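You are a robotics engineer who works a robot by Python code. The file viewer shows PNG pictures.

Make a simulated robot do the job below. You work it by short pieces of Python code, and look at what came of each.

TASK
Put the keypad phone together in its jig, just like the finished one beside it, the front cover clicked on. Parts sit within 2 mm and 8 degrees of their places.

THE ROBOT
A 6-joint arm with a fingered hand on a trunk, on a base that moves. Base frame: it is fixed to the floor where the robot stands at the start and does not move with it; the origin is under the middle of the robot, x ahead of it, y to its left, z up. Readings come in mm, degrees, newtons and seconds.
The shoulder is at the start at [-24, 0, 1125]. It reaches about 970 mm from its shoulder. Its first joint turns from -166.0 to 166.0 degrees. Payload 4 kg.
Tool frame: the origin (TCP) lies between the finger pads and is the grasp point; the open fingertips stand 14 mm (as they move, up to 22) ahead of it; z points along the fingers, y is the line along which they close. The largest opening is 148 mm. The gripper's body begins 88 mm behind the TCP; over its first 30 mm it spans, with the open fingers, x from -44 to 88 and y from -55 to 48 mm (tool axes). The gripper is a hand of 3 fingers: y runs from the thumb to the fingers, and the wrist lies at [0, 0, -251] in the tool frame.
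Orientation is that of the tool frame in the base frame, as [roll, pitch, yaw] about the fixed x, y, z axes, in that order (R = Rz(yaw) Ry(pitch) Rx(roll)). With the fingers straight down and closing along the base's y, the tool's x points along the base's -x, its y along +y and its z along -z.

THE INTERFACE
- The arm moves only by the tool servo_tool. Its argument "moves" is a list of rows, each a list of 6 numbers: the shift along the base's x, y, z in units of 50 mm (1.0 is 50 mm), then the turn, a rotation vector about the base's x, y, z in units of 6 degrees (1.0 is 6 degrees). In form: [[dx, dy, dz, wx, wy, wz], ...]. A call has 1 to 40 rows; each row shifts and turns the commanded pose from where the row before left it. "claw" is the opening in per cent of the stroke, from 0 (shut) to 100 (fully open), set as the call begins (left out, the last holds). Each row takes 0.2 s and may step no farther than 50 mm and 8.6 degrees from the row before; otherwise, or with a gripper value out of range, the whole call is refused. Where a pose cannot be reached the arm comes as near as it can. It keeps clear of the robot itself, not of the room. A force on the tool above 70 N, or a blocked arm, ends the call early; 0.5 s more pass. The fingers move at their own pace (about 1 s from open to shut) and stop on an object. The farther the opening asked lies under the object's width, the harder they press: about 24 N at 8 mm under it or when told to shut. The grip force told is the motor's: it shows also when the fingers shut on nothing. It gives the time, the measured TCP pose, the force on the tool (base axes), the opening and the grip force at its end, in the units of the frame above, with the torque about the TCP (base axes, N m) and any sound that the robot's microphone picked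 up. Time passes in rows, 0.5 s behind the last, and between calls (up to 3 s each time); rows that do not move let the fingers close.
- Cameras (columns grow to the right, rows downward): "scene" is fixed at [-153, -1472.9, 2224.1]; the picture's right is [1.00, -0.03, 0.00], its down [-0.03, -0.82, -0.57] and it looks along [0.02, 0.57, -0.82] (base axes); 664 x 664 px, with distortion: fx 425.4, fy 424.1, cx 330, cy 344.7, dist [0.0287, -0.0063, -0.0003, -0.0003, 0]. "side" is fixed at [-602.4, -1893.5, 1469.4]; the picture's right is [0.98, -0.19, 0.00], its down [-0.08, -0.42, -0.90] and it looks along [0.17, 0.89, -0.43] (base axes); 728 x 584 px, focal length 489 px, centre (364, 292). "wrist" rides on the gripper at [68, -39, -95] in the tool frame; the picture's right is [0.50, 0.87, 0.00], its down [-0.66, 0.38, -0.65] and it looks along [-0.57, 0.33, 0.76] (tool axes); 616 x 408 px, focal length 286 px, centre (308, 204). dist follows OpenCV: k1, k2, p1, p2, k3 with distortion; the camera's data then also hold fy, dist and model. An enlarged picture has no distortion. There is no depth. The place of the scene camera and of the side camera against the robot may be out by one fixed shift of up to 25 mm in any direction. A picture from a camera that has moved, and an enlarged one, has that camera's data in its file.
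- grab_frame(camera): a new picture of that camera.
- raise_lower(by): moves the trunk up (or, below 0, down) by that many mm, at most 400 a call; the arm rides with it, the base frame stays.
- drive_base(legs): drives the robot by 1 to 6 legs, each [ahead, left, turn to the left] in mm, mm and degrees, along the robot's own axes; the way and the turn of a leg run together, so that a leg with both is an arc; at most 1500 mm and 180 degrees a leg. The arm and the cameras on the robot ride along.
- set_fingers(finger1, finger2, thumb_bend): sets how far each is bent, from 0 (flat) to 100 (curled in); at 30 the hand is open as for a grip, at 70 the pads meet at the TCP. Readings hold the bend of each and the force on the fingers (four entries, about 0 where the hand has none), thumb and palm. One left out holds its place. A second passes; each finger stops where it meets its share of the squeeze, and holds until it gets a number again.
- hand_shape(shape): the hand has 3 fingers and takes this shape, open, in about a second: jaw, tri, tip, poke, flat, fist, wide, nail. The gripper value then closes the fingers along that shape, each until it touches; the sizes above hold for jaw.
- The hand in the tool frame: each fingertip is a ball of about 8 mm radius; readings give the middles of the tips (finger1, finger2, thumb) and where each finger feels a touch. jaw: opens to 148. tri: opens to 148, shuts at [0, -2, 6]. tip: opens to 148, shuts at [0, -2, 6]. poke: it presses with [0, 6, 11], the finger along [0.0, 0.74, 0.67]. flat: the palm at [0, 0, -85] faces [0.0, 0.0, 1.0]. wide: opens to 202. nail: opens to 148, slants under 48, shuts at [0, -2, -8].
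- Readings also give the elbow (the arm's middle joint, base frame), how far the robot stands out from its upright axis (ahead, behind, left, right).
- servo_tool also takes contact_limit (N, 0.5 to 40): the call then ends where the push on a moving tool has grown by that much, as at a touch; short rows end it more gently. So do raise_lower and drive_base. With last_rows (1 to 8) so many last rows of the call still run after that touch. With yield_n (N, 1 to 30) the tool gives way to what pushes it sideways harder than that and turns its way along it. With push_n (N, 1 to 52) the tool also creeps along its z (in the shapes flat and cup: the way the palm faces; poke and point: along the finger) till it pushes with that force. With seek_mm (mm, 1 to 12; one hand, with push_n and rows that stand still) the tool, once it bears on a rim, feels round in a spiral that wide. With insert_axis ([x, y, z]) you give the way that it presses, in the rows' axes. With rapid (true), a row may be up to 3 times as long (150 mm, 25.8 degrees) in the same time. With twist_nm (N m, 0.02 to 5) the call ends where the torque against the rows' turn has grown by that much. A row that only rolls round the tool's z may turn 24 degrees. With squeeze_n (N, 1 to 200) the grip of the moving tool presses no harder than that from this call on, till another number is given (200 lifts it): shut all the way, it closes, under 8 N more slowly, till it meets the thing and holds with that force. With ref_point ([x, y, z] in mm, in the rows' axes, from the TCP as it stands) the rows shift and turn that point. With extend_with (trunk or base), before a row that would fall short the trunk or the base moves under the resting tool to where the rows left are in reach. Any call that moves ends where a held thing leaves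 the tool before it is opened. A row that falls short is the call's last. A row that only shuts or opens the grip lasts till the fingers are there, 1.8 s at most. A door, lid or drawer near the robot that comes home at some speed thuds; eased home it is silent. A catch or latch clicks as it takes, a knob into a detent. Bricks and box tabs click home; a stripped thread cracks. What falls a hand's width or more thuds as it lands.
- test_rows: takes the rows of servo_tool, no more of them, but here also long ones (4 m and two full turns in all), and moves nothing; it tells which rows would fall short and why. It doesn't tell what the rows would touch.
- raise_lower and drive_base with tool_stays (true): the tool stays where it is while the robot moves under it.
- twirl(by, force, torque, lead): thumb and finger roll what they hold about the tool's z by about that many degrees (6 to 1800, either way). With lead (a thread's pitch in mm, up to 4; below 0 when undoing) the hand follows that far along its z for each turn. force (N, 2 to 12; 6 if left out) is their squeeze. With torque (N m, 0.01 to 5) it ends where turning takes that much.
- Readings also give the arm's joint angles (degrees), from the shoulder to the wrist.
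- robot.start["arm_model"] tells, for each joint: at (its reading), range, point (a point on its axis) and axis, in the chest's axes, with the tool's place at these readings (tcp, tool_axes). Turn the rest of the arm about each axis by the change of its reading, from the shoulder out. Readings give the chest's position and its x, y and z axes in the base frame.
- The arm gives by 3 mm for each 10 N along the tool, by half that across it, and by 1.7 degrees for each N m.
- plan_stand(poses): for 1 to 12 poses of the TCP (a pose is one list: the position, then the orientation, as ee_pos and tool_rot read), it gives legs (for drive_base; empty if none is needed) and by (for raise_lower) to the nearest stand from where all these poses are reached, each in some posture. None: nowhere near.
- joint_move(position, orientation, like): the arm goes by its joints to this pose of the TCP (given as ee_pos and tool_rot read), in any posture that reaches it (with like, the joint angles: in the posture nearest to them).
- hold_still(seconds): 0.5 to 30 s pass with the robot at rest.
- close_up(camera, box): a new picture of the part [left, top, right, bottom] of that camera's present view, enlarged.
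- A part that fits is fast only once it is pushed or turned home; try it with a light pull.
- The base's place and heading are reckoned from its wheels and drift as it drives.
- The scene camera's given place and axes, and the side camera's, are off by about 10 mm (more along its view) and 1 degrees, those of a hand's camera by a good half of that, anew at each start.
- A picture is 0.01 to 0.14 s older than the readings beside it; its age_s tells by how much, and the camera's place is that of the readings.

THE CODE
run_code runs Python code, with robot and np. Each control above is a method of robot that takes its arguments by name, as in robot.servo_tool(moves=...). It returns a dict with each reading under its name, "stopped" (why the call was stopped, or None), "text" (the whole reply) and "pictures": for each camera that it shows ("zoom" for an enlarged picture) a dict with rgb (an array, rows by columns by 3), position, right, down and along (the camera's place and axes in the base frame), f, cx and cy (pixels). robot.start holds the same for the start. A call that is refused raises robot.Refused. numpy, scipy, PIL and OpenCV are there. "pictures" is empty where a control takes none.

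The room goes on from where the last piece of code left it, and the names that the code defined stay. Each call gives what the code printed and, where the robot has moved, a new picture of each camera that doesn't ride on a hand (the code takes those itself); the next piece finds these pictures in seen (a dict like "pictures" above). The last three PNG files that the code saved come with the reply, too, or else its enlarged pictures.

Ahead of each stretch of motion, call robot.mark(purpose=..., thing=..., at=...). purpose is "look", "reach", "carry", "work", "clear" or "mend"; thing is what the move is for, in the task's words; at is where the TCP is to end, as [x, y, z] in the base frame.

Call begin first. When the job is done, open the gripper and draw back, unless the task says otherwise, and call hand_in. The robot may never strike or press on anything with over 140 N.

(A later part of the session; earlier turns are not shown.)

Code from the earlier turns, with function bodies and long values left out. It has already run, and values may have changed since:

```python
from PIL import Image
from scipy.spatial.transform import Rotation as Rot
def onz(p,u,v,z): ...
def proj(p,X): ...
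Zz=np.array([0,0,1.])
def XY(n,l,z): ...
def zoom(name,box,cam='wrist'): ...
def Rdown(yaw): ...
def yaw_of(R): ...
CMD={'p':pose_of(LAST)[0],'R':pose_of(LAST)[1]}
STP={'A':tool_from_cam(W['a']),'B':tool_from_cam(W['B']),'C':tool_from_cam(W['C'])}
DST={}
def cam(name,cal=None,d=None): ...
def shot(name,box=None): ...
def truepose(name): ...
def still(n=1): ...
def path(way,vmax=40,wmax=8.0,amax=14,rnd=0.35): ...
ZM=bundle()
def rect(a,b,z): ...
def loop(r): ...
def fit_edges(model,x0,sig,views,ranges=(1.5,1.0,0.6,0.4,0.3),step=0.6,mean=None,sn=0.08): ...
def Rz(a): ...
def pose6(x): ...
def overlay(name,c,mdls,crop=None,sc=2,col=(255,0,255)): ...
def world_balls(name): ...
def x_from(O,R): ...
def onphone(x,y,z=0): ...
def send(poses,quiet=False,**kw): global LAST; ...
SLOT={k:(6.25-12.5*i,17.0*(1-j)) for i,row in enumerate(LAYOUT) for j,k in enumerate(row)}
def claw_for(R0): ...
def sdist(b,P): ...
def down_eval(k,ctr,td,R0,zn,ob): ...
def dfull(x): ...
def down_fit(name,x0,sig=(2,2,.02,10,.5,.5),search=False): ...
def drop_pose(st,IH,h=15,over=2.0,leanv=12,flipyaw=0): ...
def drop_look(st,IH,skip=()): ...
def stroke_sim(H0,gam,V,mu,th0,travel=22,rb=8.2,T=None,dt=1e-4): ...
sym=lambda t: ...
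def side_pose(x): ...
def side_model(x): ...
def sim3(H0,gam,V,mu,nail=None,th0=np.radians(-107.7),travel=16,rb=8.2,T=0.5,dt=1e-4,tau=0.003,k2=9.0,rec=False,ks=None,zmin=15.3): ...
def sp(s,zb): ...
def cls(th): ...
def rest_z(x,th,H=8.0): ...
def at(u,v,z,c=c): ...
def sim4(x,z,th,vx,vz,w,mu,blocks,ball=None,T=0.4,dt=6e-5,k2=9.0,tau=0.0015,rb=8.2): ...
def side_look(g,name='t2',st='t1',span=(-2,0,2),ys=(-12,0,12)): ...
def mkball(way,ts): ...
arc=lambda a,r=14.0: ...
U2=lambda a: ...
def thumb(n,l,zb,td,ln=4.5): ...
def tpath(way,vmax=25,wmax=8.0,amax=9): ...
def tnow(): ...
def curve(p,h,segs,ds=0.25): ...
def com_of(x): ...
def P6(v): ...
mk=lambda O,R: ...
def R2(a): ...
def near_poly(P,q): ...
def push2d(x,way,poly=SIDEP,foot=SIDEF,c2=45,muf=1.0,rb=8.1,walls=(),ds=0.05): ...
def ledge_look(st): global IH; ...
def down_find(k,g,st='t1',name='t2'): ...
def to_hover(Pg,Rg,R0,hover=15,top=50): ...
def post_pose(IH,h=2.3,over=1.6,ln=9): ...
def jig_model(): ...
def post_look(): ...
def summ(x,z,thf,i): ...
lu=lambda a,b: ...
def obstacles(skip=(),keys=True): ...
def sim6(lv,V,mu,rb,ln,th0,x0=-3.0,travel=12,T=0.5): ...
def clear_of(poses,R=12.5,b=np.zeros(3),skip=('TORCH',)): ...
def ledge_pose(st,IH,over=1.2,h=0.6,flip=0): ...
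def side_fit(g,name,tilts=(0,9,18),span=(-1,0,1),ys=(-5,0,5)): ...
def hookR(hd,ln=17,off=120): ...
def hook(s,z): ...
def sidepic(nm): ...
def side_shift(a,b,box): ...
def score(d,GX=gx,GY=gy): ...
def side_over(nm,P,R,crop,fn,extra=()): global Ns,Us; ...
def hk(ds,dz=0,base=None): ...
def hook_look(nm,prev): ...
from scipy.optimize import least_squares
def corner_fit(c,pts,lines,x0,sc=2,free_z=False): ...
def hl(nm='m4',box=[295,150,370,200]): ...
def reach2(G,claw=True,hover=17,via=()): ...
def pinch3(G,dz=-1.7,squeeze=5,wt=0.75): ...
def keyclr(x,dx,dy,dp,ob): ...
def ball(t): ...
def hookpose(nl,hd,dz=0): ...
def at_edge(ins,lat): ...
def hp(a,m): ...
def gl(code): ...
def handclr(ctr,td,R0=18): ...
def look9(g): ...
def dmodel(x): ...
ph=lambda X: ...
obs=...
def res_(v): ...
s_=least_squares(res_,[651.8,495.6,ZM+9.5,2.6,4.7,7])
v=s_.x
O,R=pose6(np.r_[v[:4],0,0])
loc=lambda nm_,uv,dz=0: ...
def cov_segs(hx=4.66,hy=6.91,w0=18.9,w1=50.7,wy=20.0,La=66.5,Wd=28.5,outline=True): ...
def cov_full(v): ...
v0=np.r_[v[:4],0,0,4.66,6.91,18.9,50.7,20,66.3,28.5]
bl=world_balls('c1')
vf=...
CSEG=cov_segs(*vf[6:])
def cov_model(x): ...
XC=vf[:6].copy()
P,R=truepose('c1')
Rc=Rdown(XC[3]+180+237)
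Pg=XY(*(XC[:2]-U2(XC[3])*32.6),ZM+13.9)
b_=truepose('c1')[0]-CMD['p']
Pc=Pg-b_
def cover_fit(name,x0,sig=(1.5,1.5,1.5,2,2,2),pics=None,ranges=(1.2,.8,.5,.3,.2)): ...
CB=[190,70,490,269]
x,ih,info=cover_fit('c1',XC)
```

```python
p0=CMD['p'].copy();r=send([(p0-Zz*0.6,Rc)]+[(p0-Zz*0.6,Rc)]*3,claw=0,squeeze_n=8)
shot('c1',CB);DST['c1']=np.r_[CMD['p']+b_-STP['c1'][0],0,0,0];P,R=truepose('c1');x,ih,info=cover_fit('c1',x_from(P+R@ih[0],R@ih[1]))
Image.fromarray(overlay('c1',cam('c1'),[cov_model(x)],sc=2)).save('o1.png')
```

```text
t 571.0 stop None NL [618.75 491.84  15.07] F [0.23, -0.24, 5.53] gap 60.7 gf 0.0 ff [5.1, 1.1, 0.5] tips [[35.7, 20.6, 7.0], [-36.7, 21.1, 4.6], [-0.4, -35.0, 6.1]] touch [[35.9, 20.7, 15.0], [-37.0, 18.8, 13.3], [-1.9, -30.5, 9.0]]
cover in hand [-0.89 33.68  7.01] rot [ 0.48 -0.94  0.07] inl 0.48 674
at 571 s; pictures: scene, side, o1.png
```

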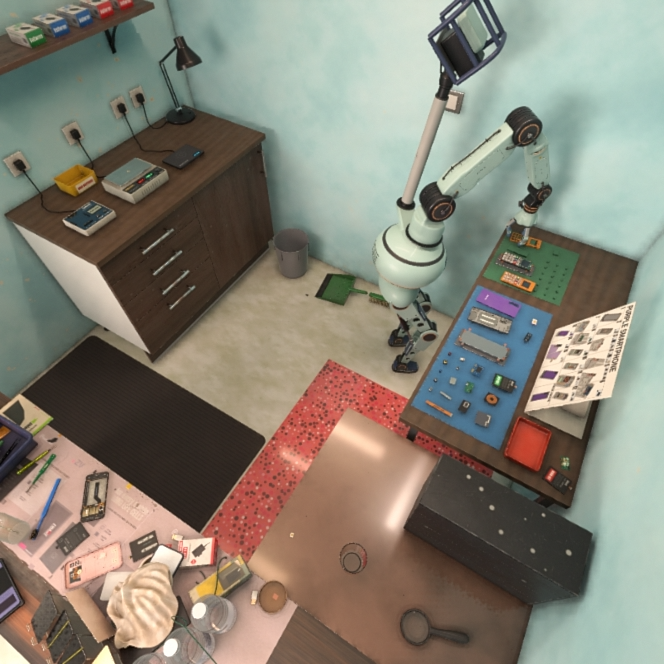

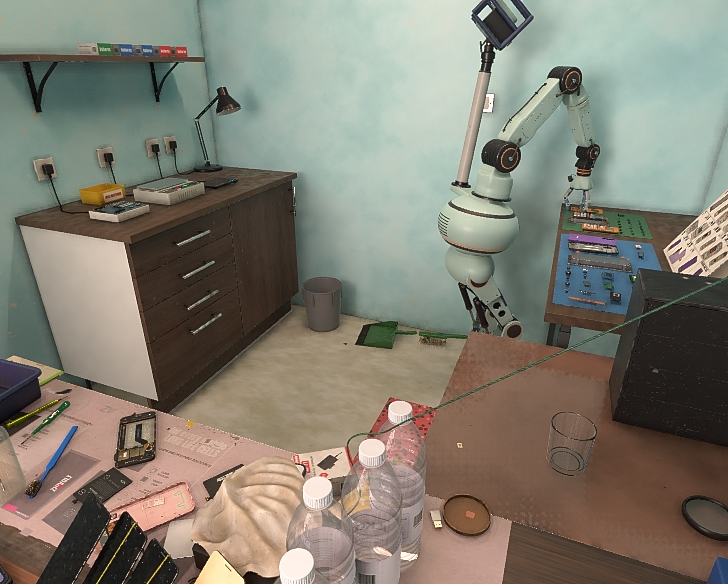

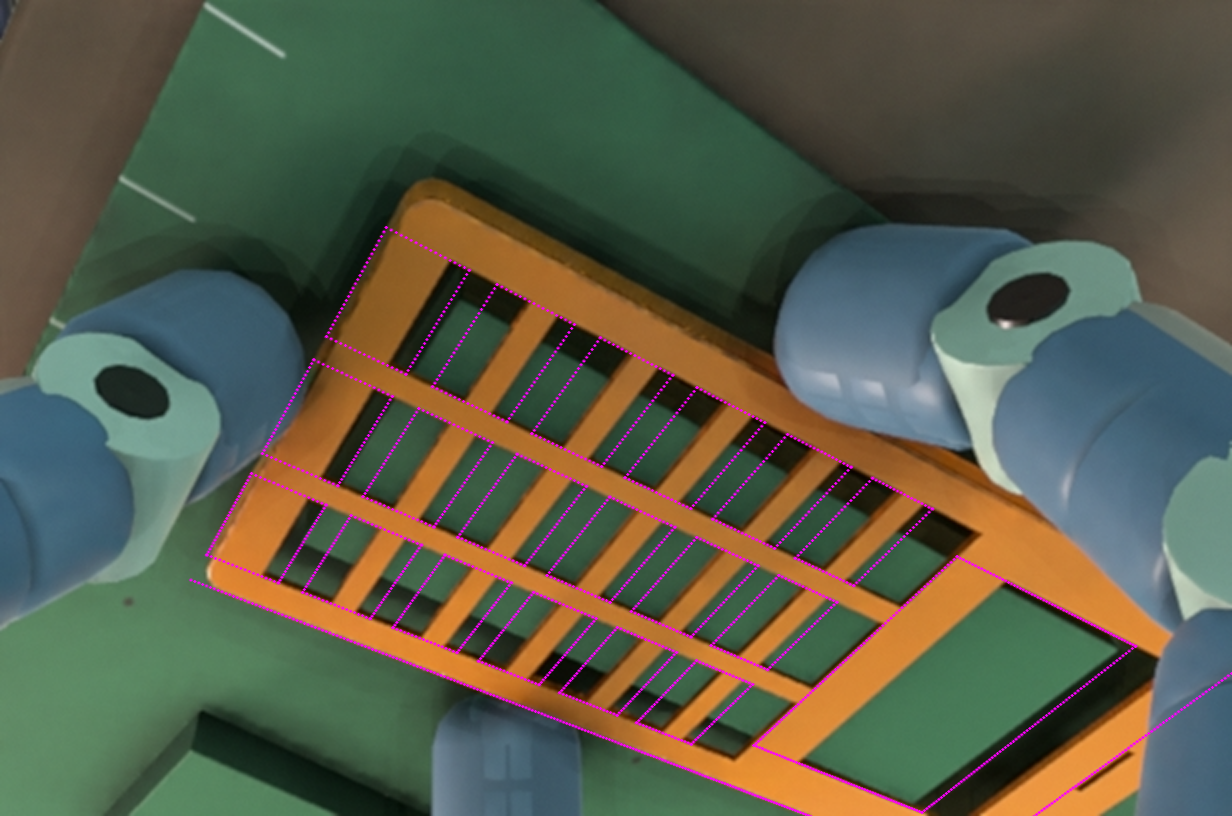

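```python
r=send(still(2))
def cover_find(name,ih,dys=(0,),dxs=(0,),yaws=(0,)):
    P,R=truepose(name);bl=world_balls(name);best=None
    for dy in dys:
      for dx in dxs:
        for ya in yaws:
            x0=x_from(P+R@(ih[0]+[dx,dy,0]),R@Rz(ya)@ih[1]);x,info=fit_edges(cov_model,x0,(1.5,1.5,1,2,1.5,1.5),[(name,cam(name),bl)],ranges=(1.2,.7,.4),step=1.6)
            if best is None or info['inl']>best[1]['inl']: best=(x,info)
    x,ih,info=cover_fit(name,best[0],ranges=(.4,.3,.2));Image.fromarray(overlay(name,cam(name),[cov_model(x)],sc=2)).save('o1.png');return x,ih,info
IH0=(np.array([-0.3,32.8,5.7]),np.array([[0,1,0],[1,0,0],[0,0,-1.]]))
shot('c1',CB);DST['c1']=np.r_[CMD['p']+b_-STP['c1'][0],0,0,0];x,ih,info=cover_find('c1',IH0,dys=np.arange(4,18,1.5))
```

```text
t 571.9 stop None NL [619.26 493.25  14.87] F [-0.69, 0.42, 5.56] gap 52.0 gf 1.6 ff [0.2, 0.2, 7.0] tips [[37.4, 20.6, 6.9], [-36.8, 21.4, 5.6], [-0.1, -25.6, 5.4]] touch [None, None, [-0.9, -26.9, 13.7]]
cover in hand [-0.49 49.    5.82] rot [ 0.09 -0.21  0.77] inl 0.87 1201
at 572 s; pictures: scene, side, o1.png
```

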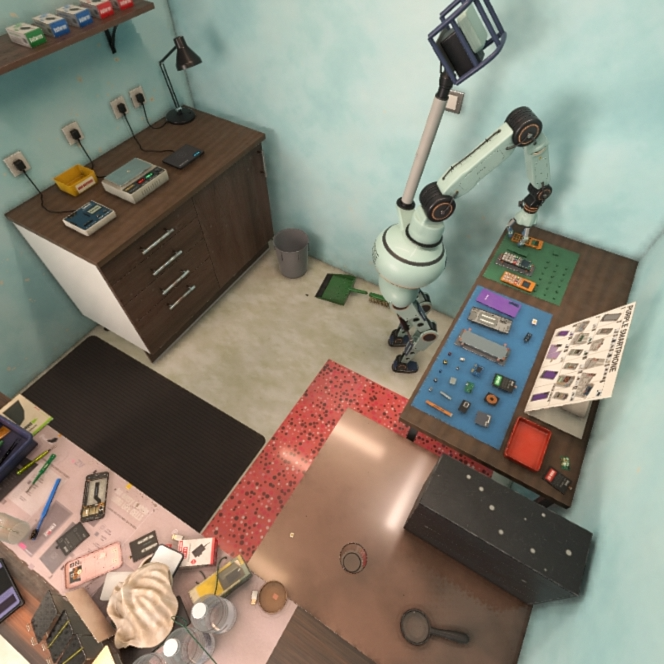

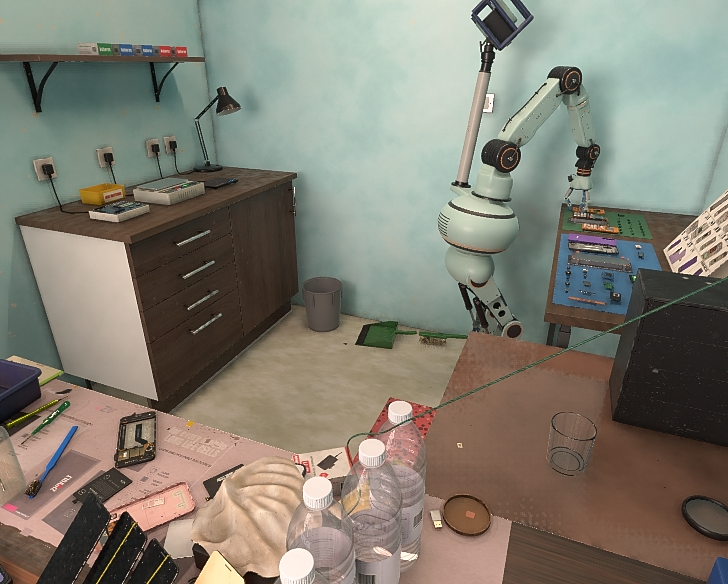

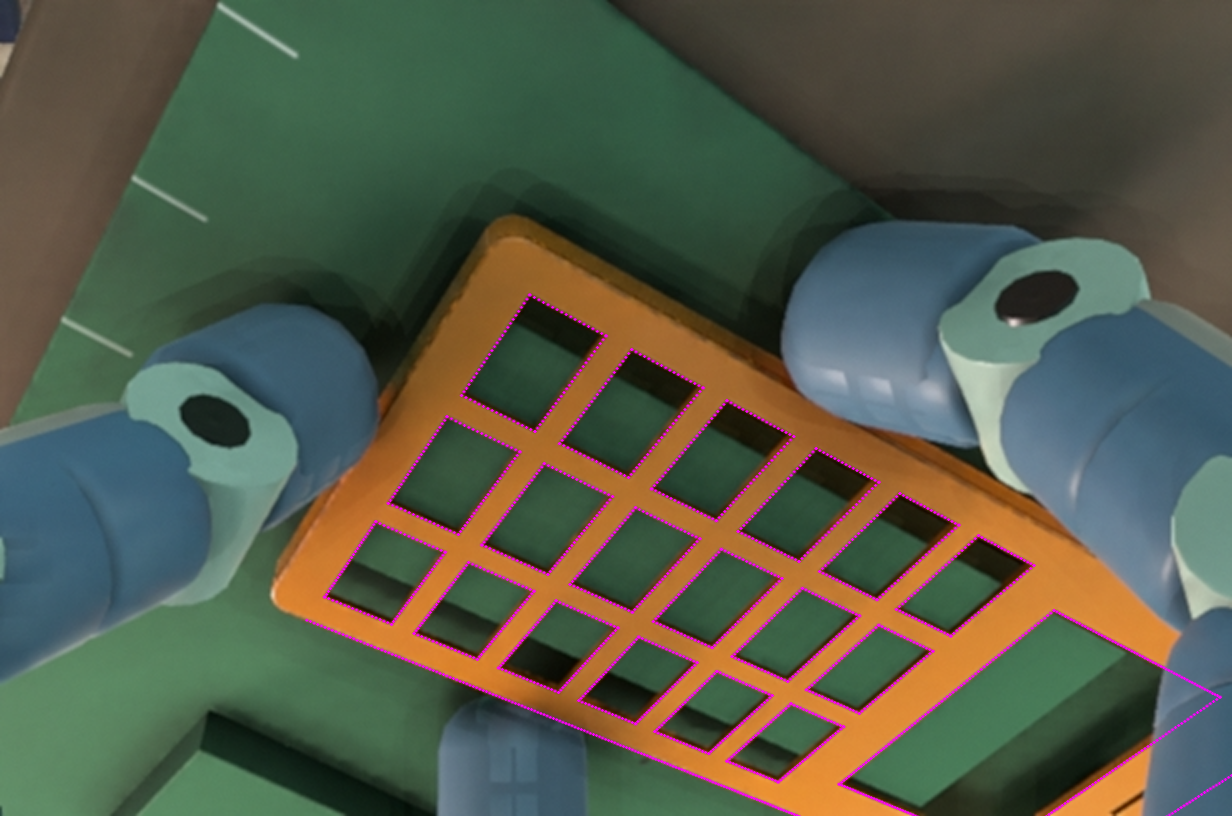

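```python
r=send(still(3))
shot('c1',CB);DST['c1']=np.r_[CMD['p']+b_-STP['c1'][0],0,0,0];x,ih,info=cover_find('c1',ih,dys=(-3,-1.5,0,1.5))
```

```text
t 572.6 stop None NL [619.12 492.92  14.37] F [-1.9, 1.84, 5.28] gap 49.5 gf 7.6 ff [8.2, 7.3, 7.0] tips [[34.5, 18.2, 5.3], [-35.1, 19.4, 4.4], [-0.2, -22.8, 4.2]] touch [[29.1, 18.9, 8.1], [-30.0, 20.1, 8.0], [0.0, -17.6, 5.9]]
cover in hand [-0.77 49.52  5.48] rot [ 0.32 -0.01  1.28] inl 0.86 1172
at 573 s; pictures: scene, side, o1.png
```

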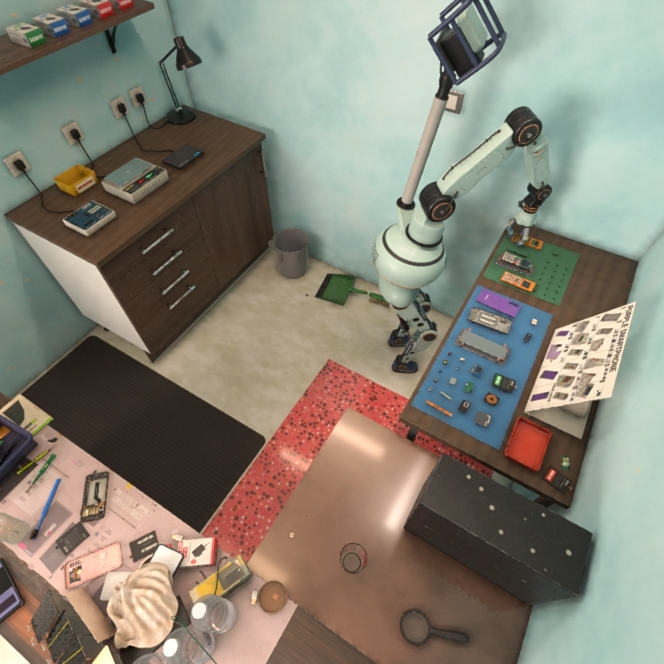

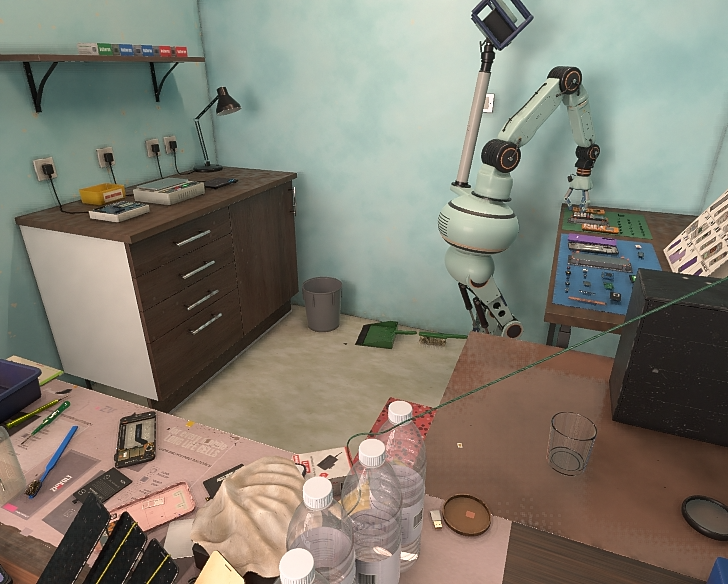

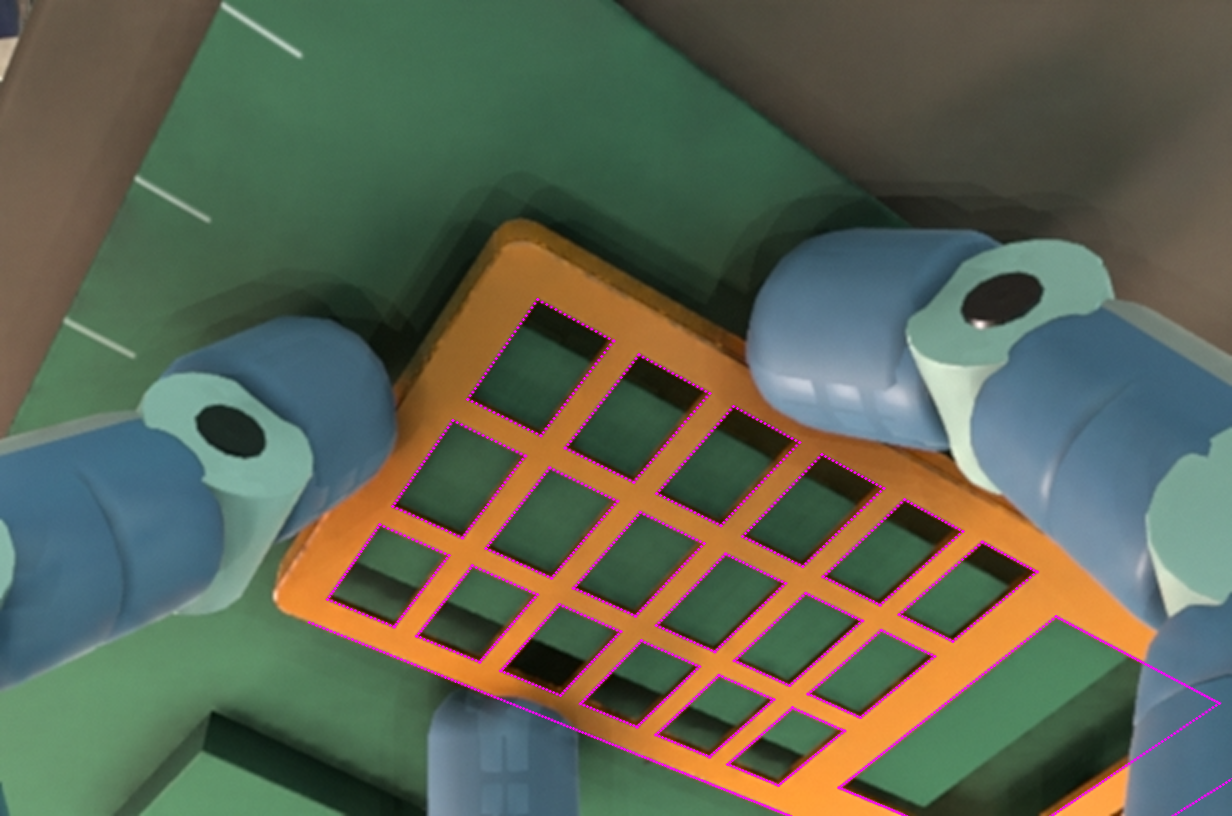

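```python
ihA=ih;p0=CMD['p'].copy();dn=XY(1,0,0)-XY(0,0,0)
robot.mark(purpose='carry',thing='front cover',at=onphone(-49.5,0,3.6+5.5)[0].tolist())
r=send([(p0+Zz*h_-dn*d_,Rc) for h_,d_ in ((0.8,.5),(2,1),(3.6,1.2),(5,1.2),(5.6,1.2))])
def cov_look(ih,**kw):
    shot('c1',CB);DST['c1']=np.r_[CMD['p']+b_-STP['c1'][0],0,0,0];return cover_find('c1',ih,**kw)
x,ih,info=cov_look(ih,dys=(-1.5,0,1.5));print(x-[0,0,ZM,0,0,0])
p=zoom('sF',[560,196,610,226],'side');Image.fromarray(p['rgb']).save('o2.png')
```

```text
t 574.1 stop None NL [618.83 494.28  21.07] F [-1.7, 0.5, 6.1] gap 44.8 gf 5.0 ff [2.1, 4.8, 1.7] tips [[31.7, 16.0, 5.2], [-32.5, 16.3, 5.2], [0.1, -21.1, 4.9]] touch [[28.0, 16.2, 9.9], [-30.9, 18.3, 11.1], [0.0, -17.1, 11.0]]
cover in hand [-0.53 47.07  5.92] rot [ 2.46 -1.64  2.29] inl 0.29 516
[665.18 495.01  13.02   1.79  -1.46   2.39]
at 574 s; pictures: scene, side, o1.png, o2.png
```

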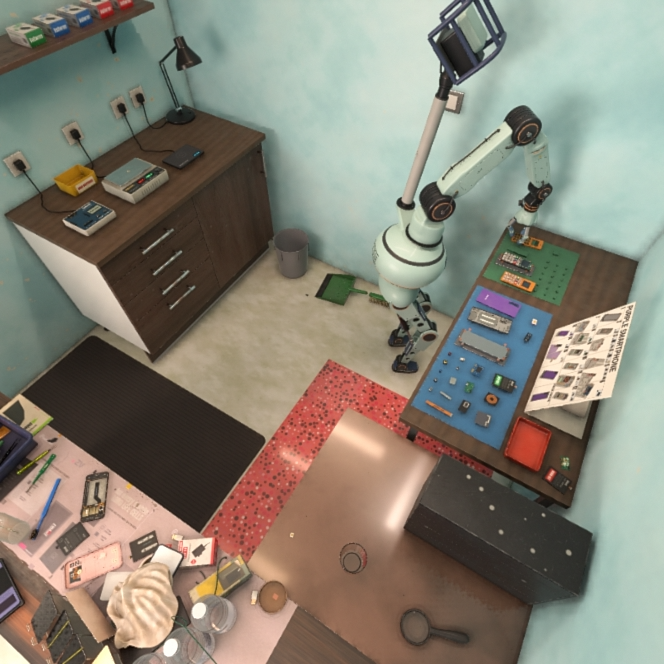

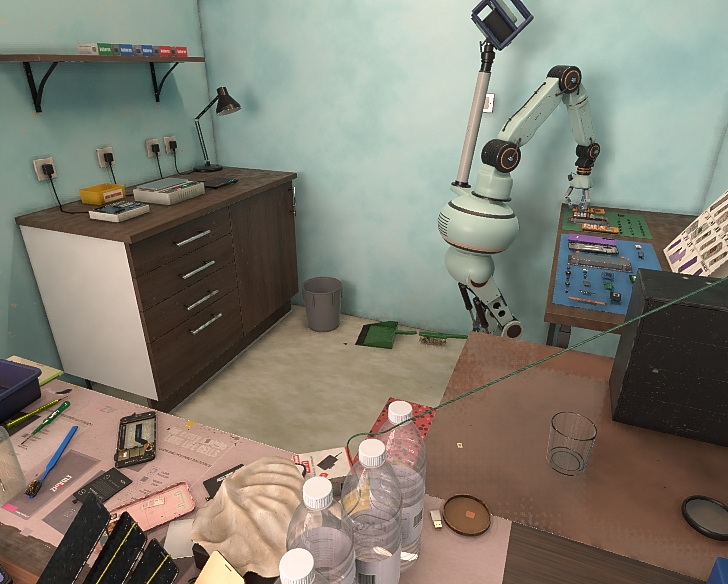

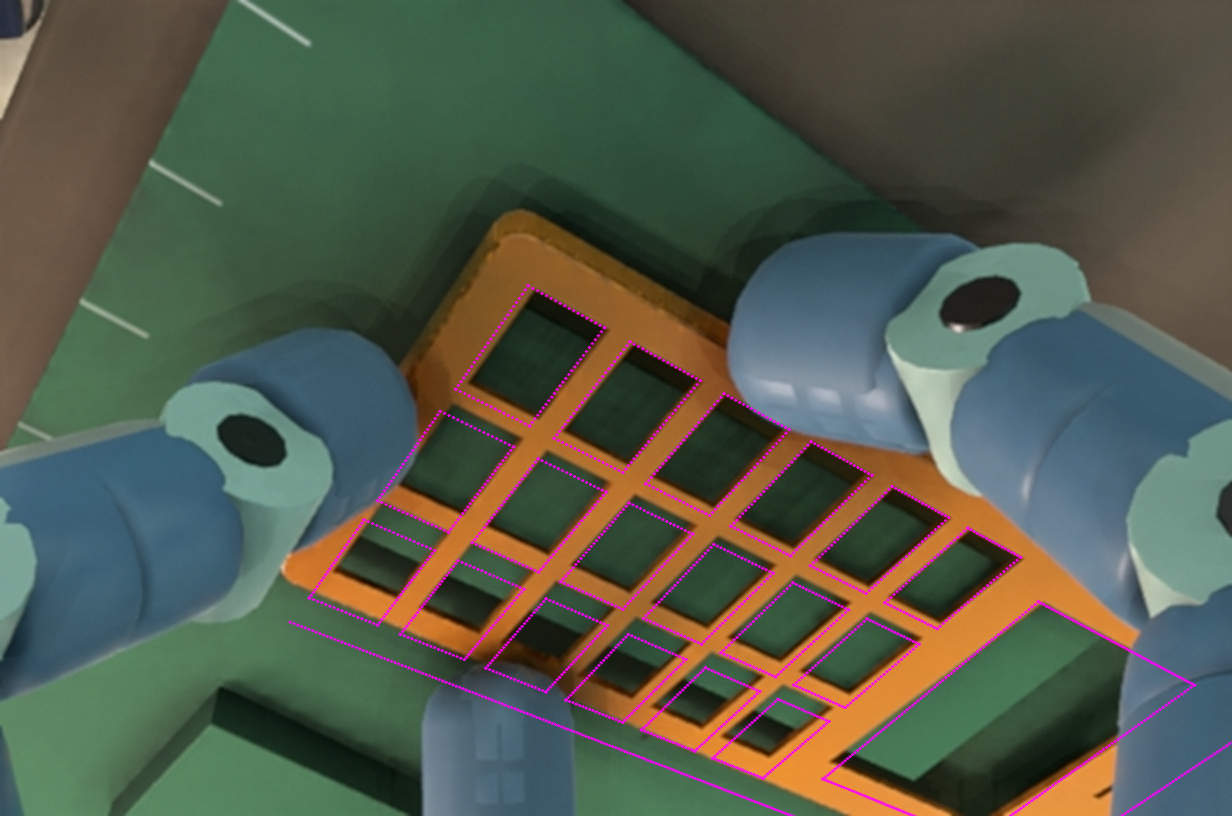

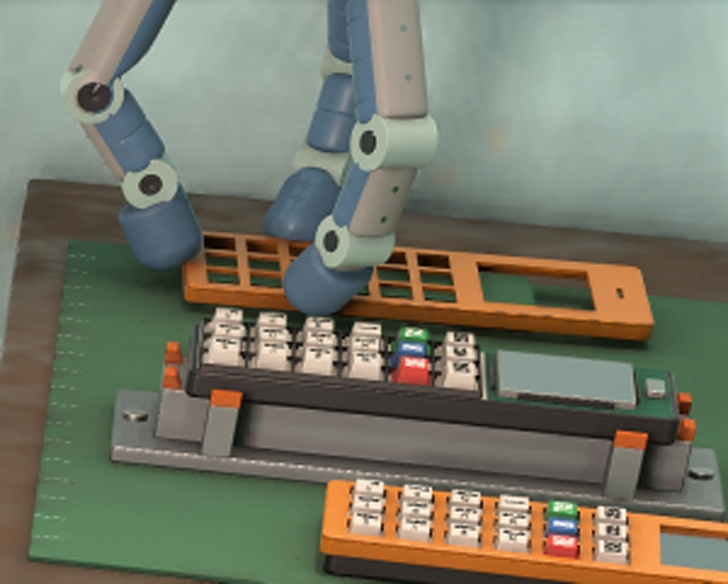

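```python
p0=CMD['p'].copy();XC2=np.array([668.3,496.0,2.9])
Rn=Rdown(XC2[2]+180+237);Pn=XY(*(XC2[:2]+U2(XC2[2])*59),ZM+39)-b_
robot.mark(purpose='mend',thing='front cover, gripped anew at its window end',at=(Pn+b_-Zz*31).tolist())
poses=[(p0+Zz*2.5,Rc),(p0+Zz*8,Rc)];keep=dict(CMD);CMD['p'],CMD['R']=poses[-1];poses+=path([(np.r_[(0.8*p0+0.2*Pn)[:2],Pn[2]],Rc),(Pn,Rn)],vmax=30,amax=13);CMD.update(keep)
send(poses,claw=claw_for(48))
r=robot.hand_shape(shape='nail');LAST=r
shot('c1',[60,20,440,272]);DST['c1']=np.r_[CMD['p']+b_-STP['c1'][0],0,0,0];P,R=truepose('c1')
O,Ro=pose6([*XC2[:2],ZM+9.2,XC2[2],0,0]);x,ih,info=cover_find('c1',(R.T@(O-P),R.T@Ro),dys=(-2,0,2),dxs=(-2,0,2),yaws=(-1.5,0,1.5));print(x-[0,0,ZM,0,0,0])
```

```text
t 576.0 stop None NL [728.82 499.89  37.87] F [-0.2, -0.8, 0.2] gap 80.6 gf 0.1 ff [0.1, 0.0, 0.1] tips [[41.8, 24.9, 5.9], [-41.7, 24.0, 6.1], [0.3, -48.6, 6.0]] touch None
cover in hand [ -2.65 -59.09  30.  ] rot [-0.26 -0.11  0.32] inl 0.89 1067
[668.18 493.26   9.32   2.75   0.06   0.07]
at 577 s; pictures: scene, side, o1.png
```

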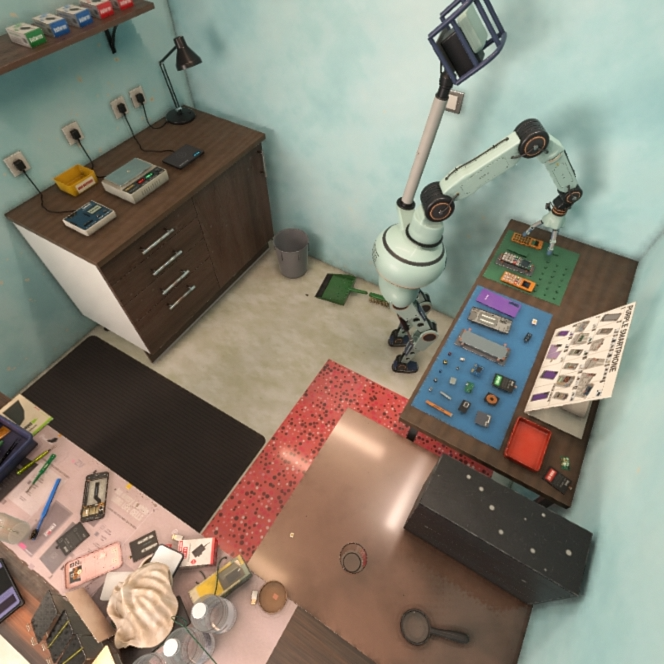

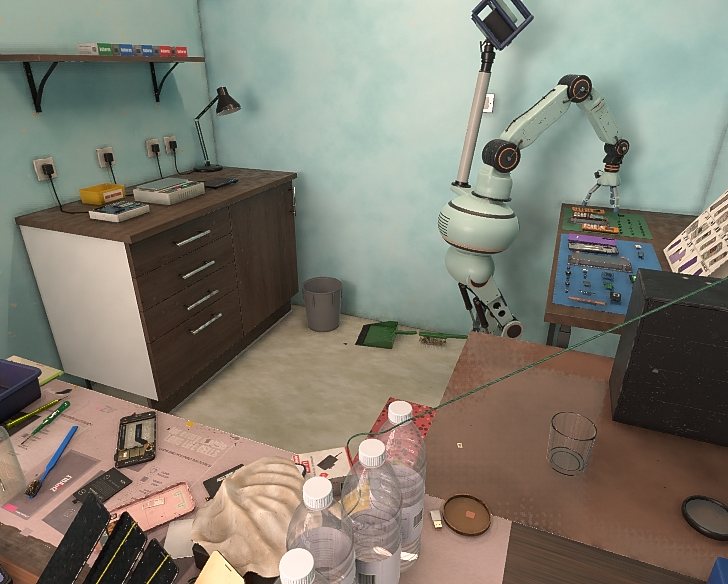

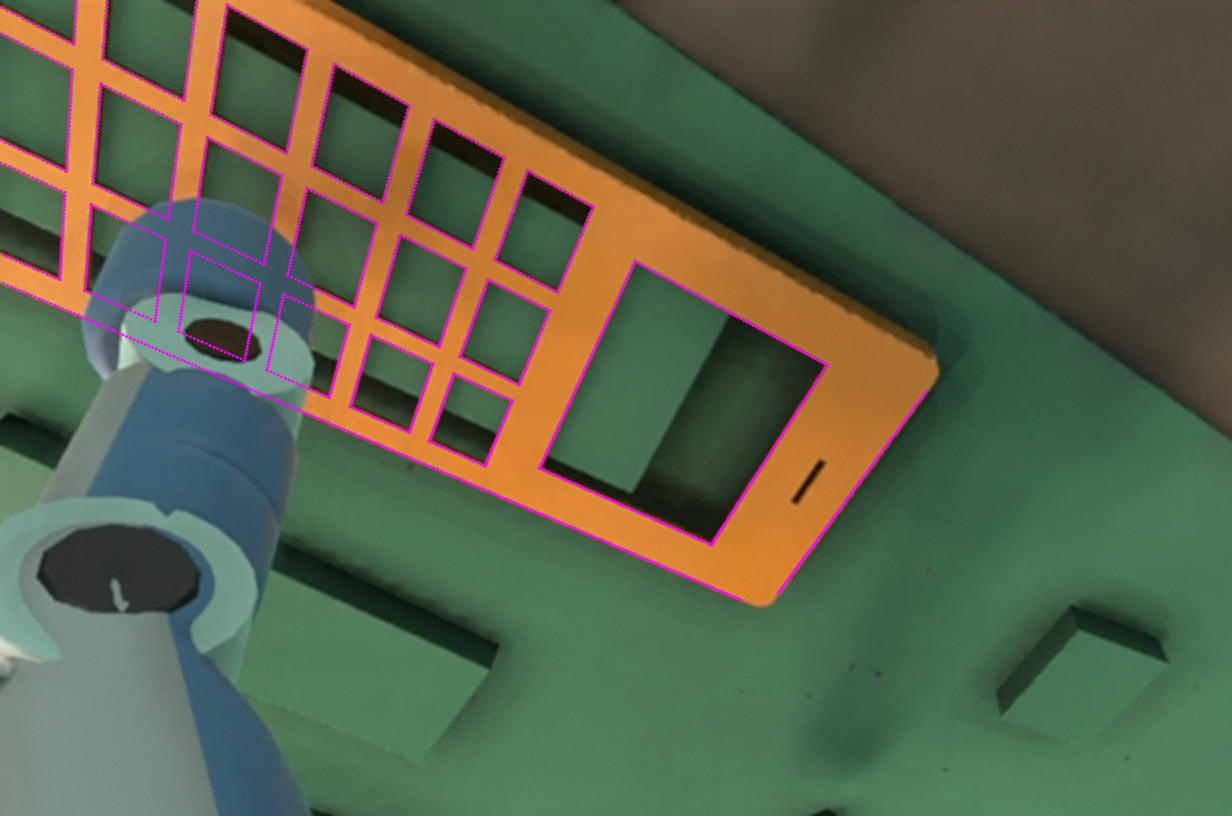

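```python
XC=x.copy();Rn=Rdown(XC[3]+180+237);Pg=XY(*(XC[:2]+U2(XC[3])*63.8),XC[2]-2.1);Pc=Pg-b_;p0=CMD['p'].copy()
poses=[(np.r_[(p0+(Pc-p0)*t_)[:2],z_],Rn) for t_,z_ in ((.2,p0[2]),(.5,p0[2]-0.5),(.8,p0[2]-2),(1,p0[2]-6),(1,Pc[2]+17),(1,Pc[2]+11),(1,Pc[2]+9))]
send(poses,claw=claw_for(22))
CB=[60,20,440,272];x,ih,info=cov_look((np.array([0,-63.8,6.9]),IH0[1]),dys=(-1.5,0,1.5),dxs=(-1.5,0,1.5));print(x-[0,0,ZM,0,0,0])
```

```text
t 578.8 stop None NL [729.28 496.61  16.17] F [-7.5, 4.6, 6.0] gap 46.2 gf 4.6 ff [0.0, 0.0, 13.2] tips [[20.8, 12.4, -7.8], [-21.3, 12.4, -7.5], [-0.2, -47.0, -0.2]] touch [None, None, [-2.6, -49.2, 8.7]]
cover in hand [  0.47 -62.93   9.22] rot [-1.31 -0.19 -0.19] inl 0.45 516
[668.86 493.92   8.2    2.81  -0.01  -0.22]
at 579 s; pictures: scene, side, o1.png
```

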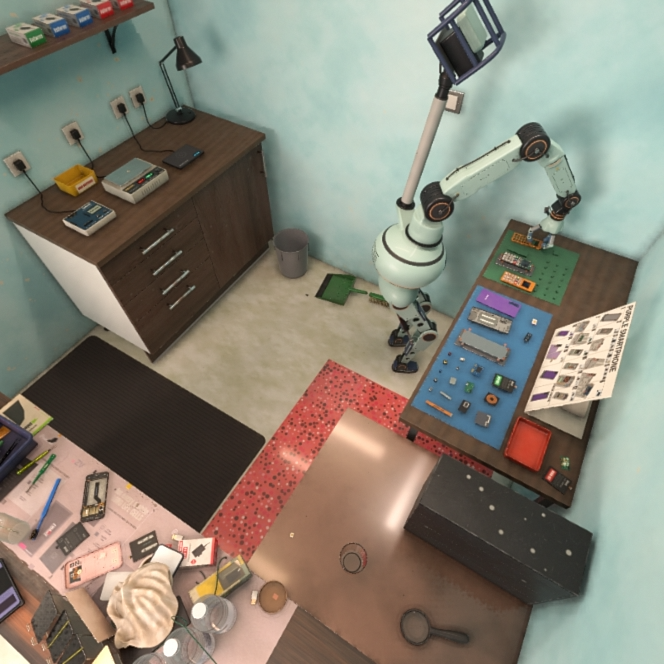

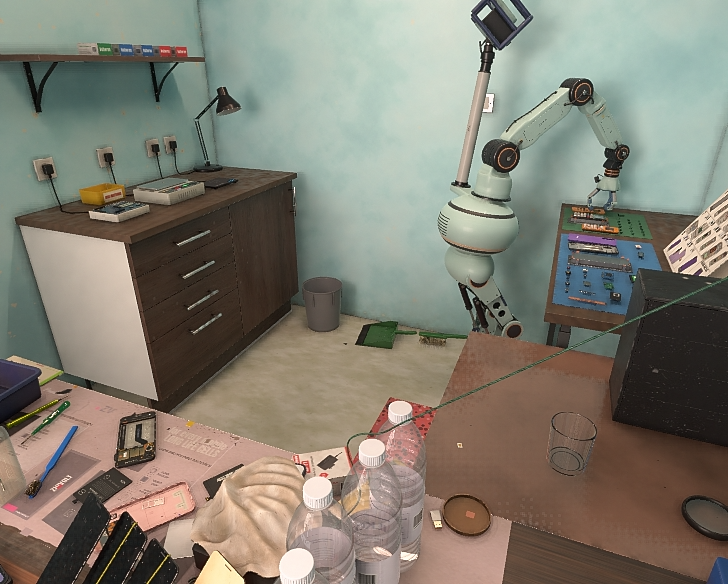

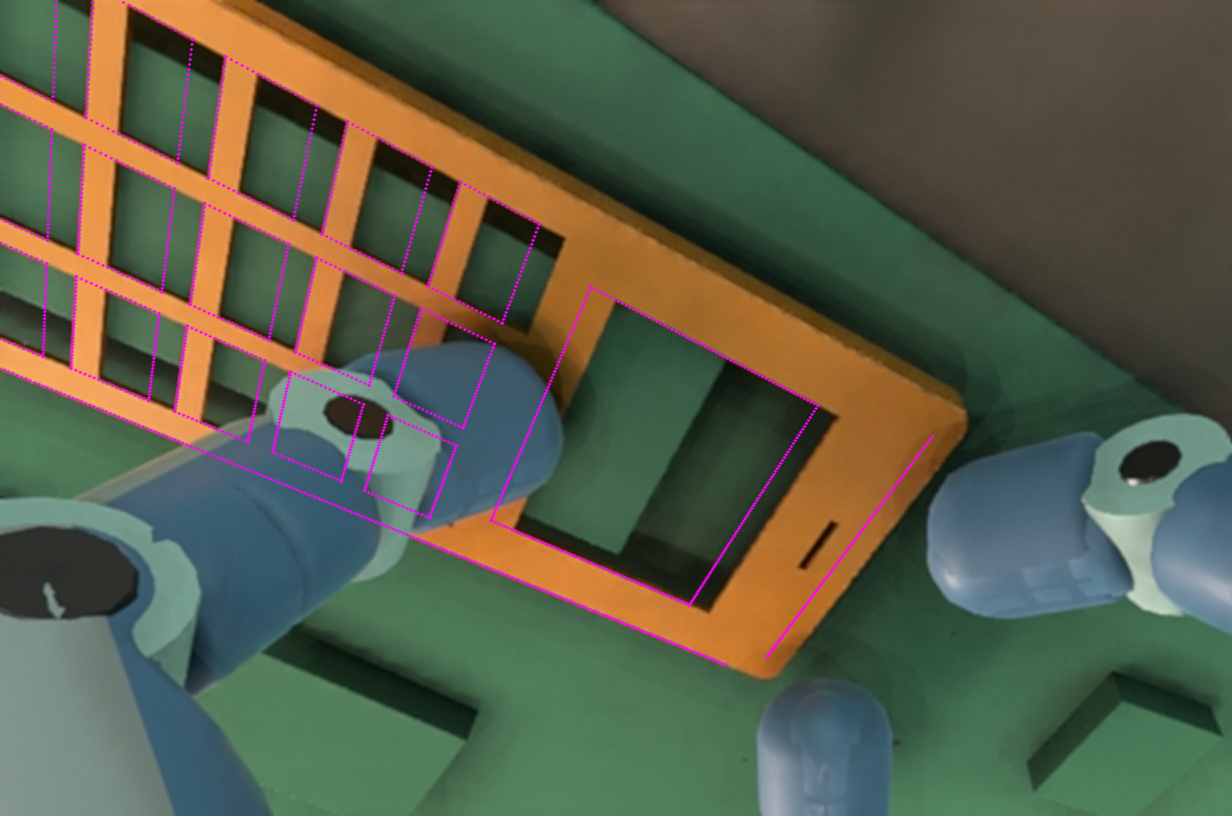

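```python
p0=CMD['p'].copy();robot.mark(purpose='mend',thing='front cover, gripped anew at its window end',at=Pg.tolist())
send([(p0+Zz*6,Rn),(p0+Zz*12,Rn)],claw=claw_for(50))
send(still(3),claw=claw_for(22),squeeze_n=8)
x,ih,info=cov_look((np.array([0,-63.8,19]),IH0[1]),dys=(-3,-1.5,0,1.5,3),dxs=(-1.5,0,1.5));print(x-[0,0,ZM,0,0,0])
```

```text
t 580.4 stop None NL [731.94 496.55  27.87] F [-0.6, -0.3, -0.2] gap 83.3 gf 0.1 ff [0.0, 0.0, 0.0] tips [[42.5, 24.6, 6.6], [-42.7, 24.5, 6.0], [0.2, -48.5, 5.7]] touch None
t 582.0 stop None NL [732.05 496.38  27.67] F [-0.13, -0.02, 0.09] gap 29.3 gf 0.2 ff [0.0, 0.1, 0.0] tips [[19.3, 10.9, -8.8], [-19.2, 11.2, -7.6], [-0.4, -23.4, -8.4]] touch None
cover in hand [  0.53 -64.22  18.06] rot [-0.43 -0.12 -0.82] inl 0.76 949
[667.68 493.9   10.38   3.5    0.07  -0.24]
at 582 s; pictures: scene, side, o1.png
```

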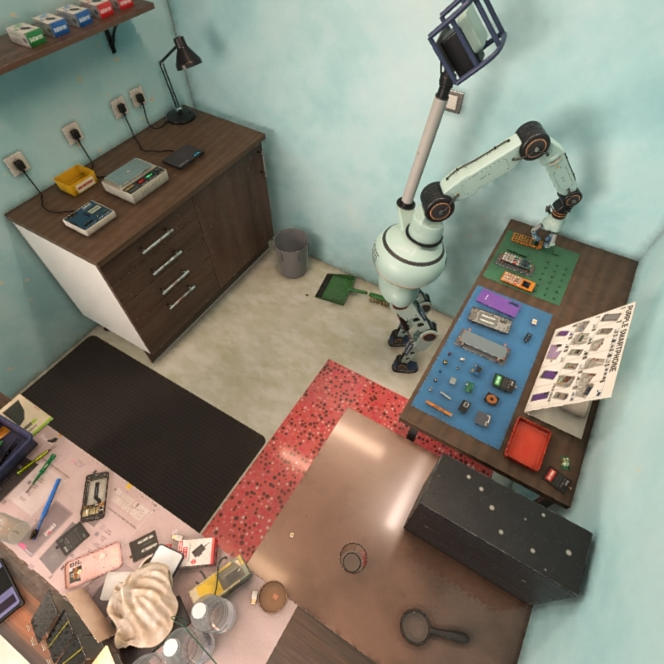

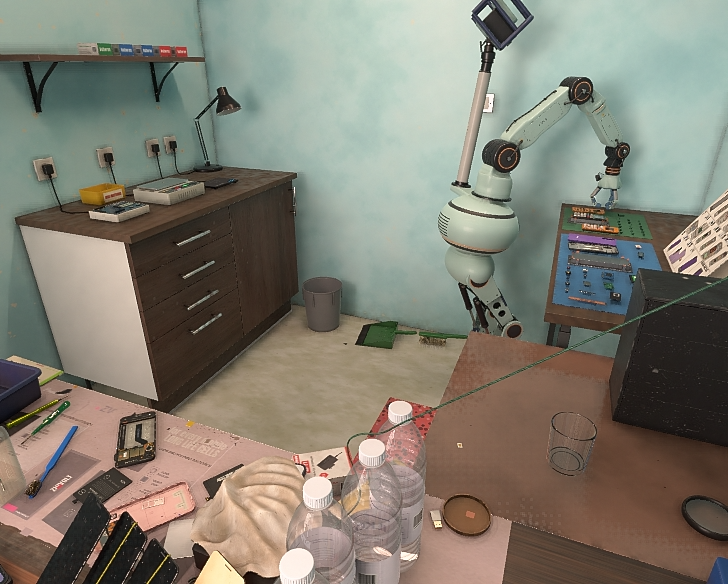

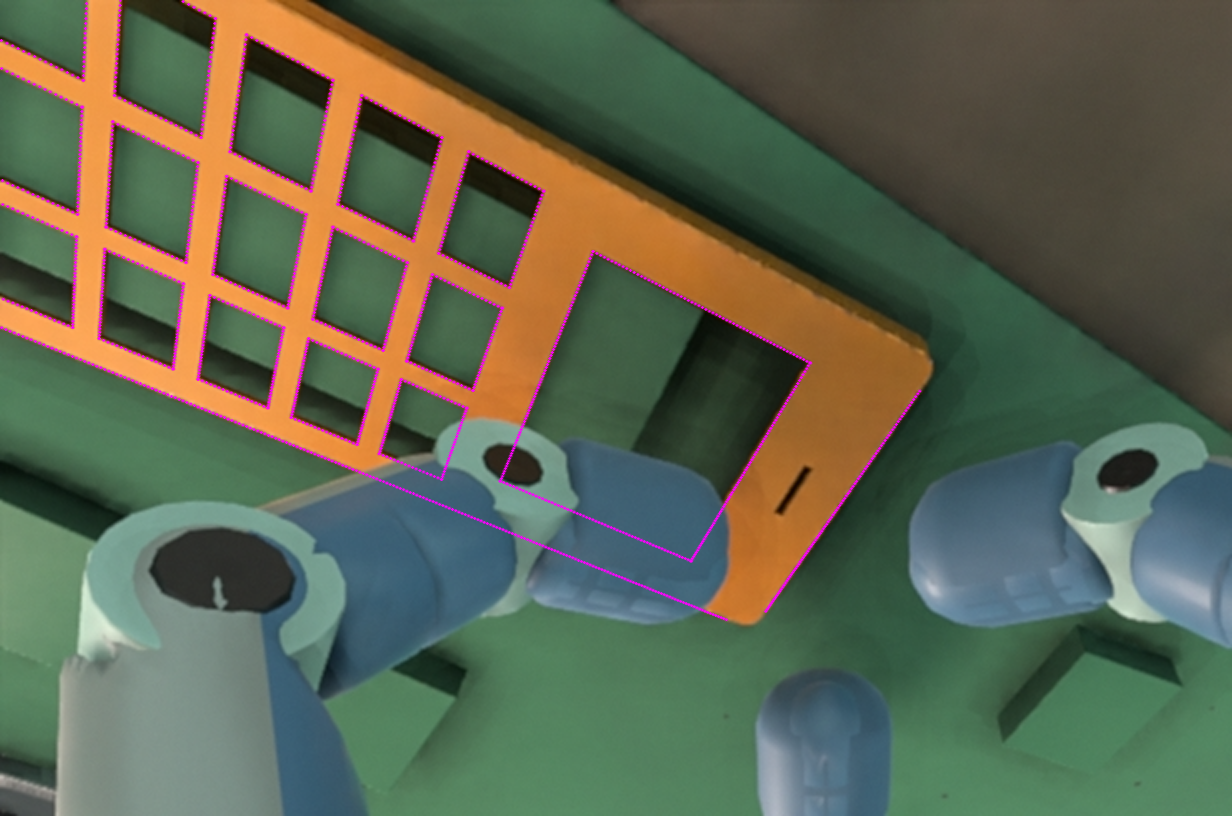

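```python
def to_inhand(x,t_,name='c1'):
    """commanded pose that puts the cover at t_ in the tool frame, square"""
    O,Ro=pose6(x);Rt=Rdown(x[3]+180+237);Pt=O-Rt@np.array(t_,float);P,R=truepose(name)
    dy=(yaw_of(Rt)-yaw_of(R)+180)%360-180
    return CMD['p']+Pt-P,Rdown(yaw_of(CMD['R'])+dy)
Pc,Rn=to_inhand(x,(0,-63.8,-2.5));print(Pc-CMD['p'])
r=send([(Pc+Zz*h_,Rn) for h_ in (16,9.5,4.5,1.5,0.3,0)])
x,ih,info=cov_look((np.array([0,-63.8,-2.1]),IH0[1]),dys=(-1.5,0,1.5),dxs=(-1.5,0,1.5))
```

```text
[  0.34   1.54 -20.35]
t 583.4 stop None NL [731.72 496.53   7.57] F [-0.3, 0.0, 0.5] gap 29.2 gf 0.0 ff [0.0, 0.0, 0.1] tips [[18.6, 10.8, -8.7], [-19.2, 11.2, -7.6], [-0.3, -21.3, -8.8]] touch None
cover in hand [  0.99 -63.75  -1.45] rot [-0.31  0.    0.22] inl 0.67 801
at 583 s; pictures: scene, side, o1.png
```

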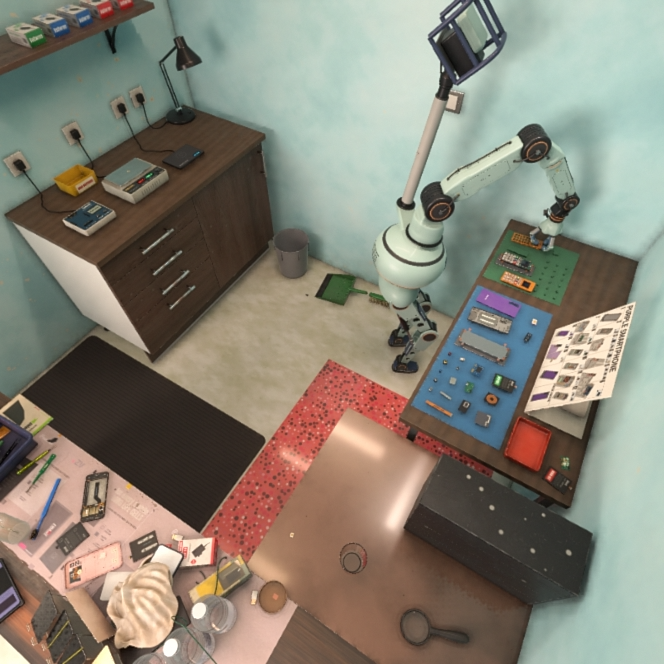

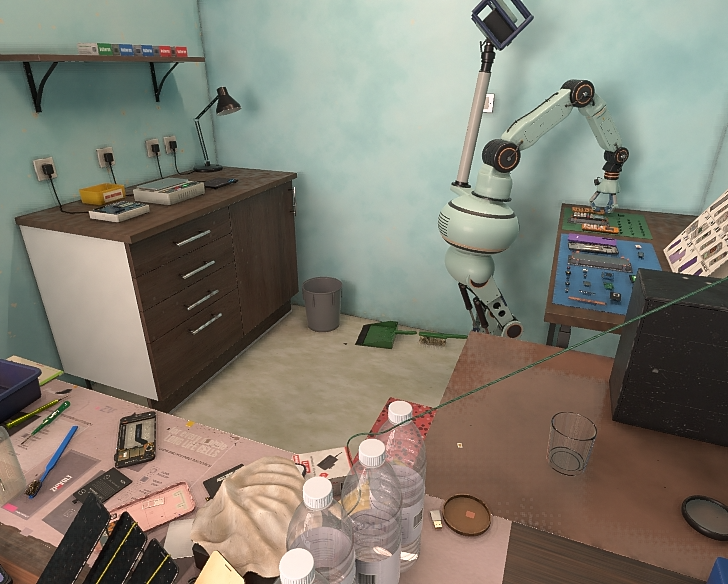

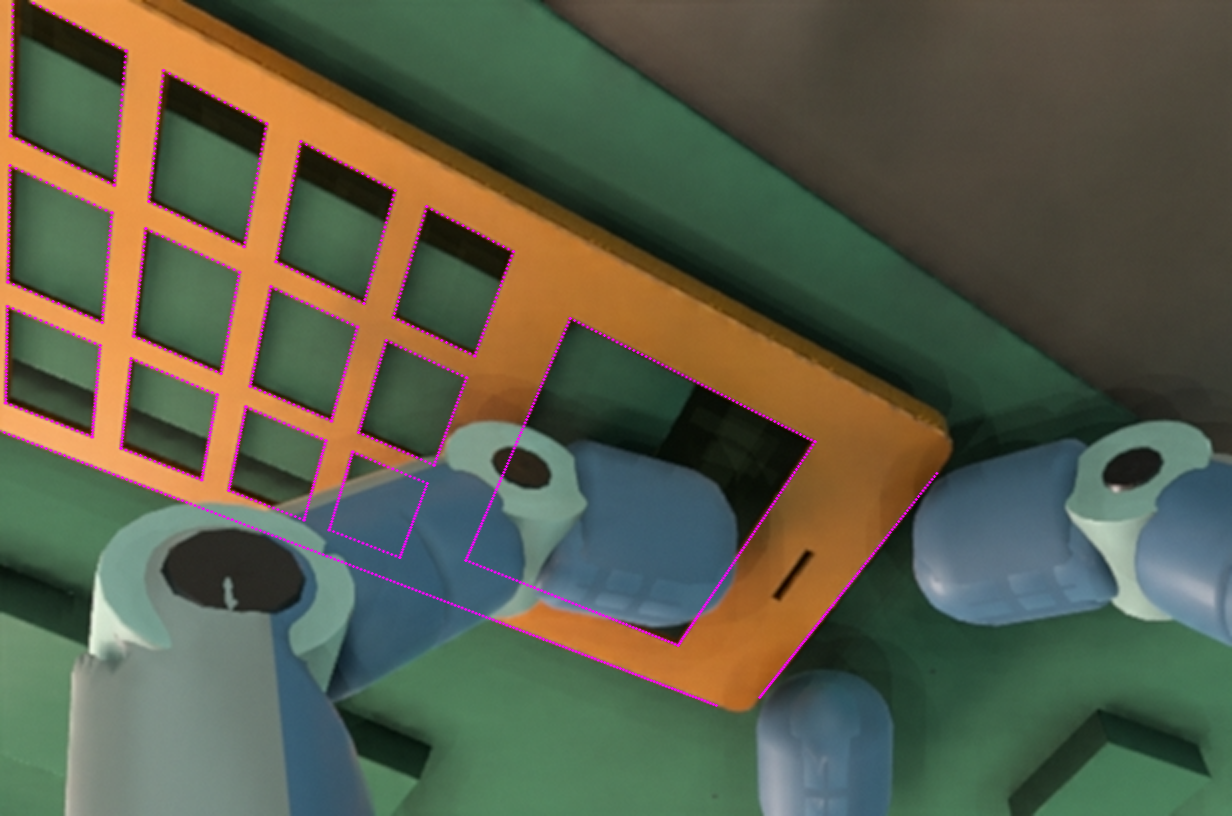

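```python
p0=CMD['p'].copy();send([(p0-Zz*0.75,Rn)],quiet=True)
x,ih,info=cov_look(ih);zt=(ih[0]+ih[1]@[58,0,0])[2];print('top at the bar',zt)
if zt<-1.9:
    r=send(still(3),claw=0,squeeze_n=6)
    x,ih,info=cov_look(ih,dys=(-3,-1.5,0,1.5),dxs=(-1,0,1));print('top at the bar',(ih[0]+ih[1]@[58,0,0]))
```

```text
cover in hand [  0.96 -63.73  -2.49] rot [-0.31 -0.01  0.21] inl 0.63 731
top at the bar -2.800195830740734
t 585.4 stop None NL [731.26 497.78   7.77] F [-0.05, 0.24, 0.31] gap 15.7 gf 4.9 ff [4.6, 0.1, 7.0] tips [[9.3, 8.2, -7.8], [-9.7, 7.7, -10.0], [0.1, -19.5, -8.4]] touch [[6.6, 1.5, -0.7], None, [-0.3, -14.0, -2.5]]
cover in hand [ -0.3  -64.92  -2.48] rot [ 0.66  0.2  -0.71] inl 0.61 712
top at the bar [ 0.41 -6.93 -1.82]
at 585 s; pictures: scene, side, o1.png
```

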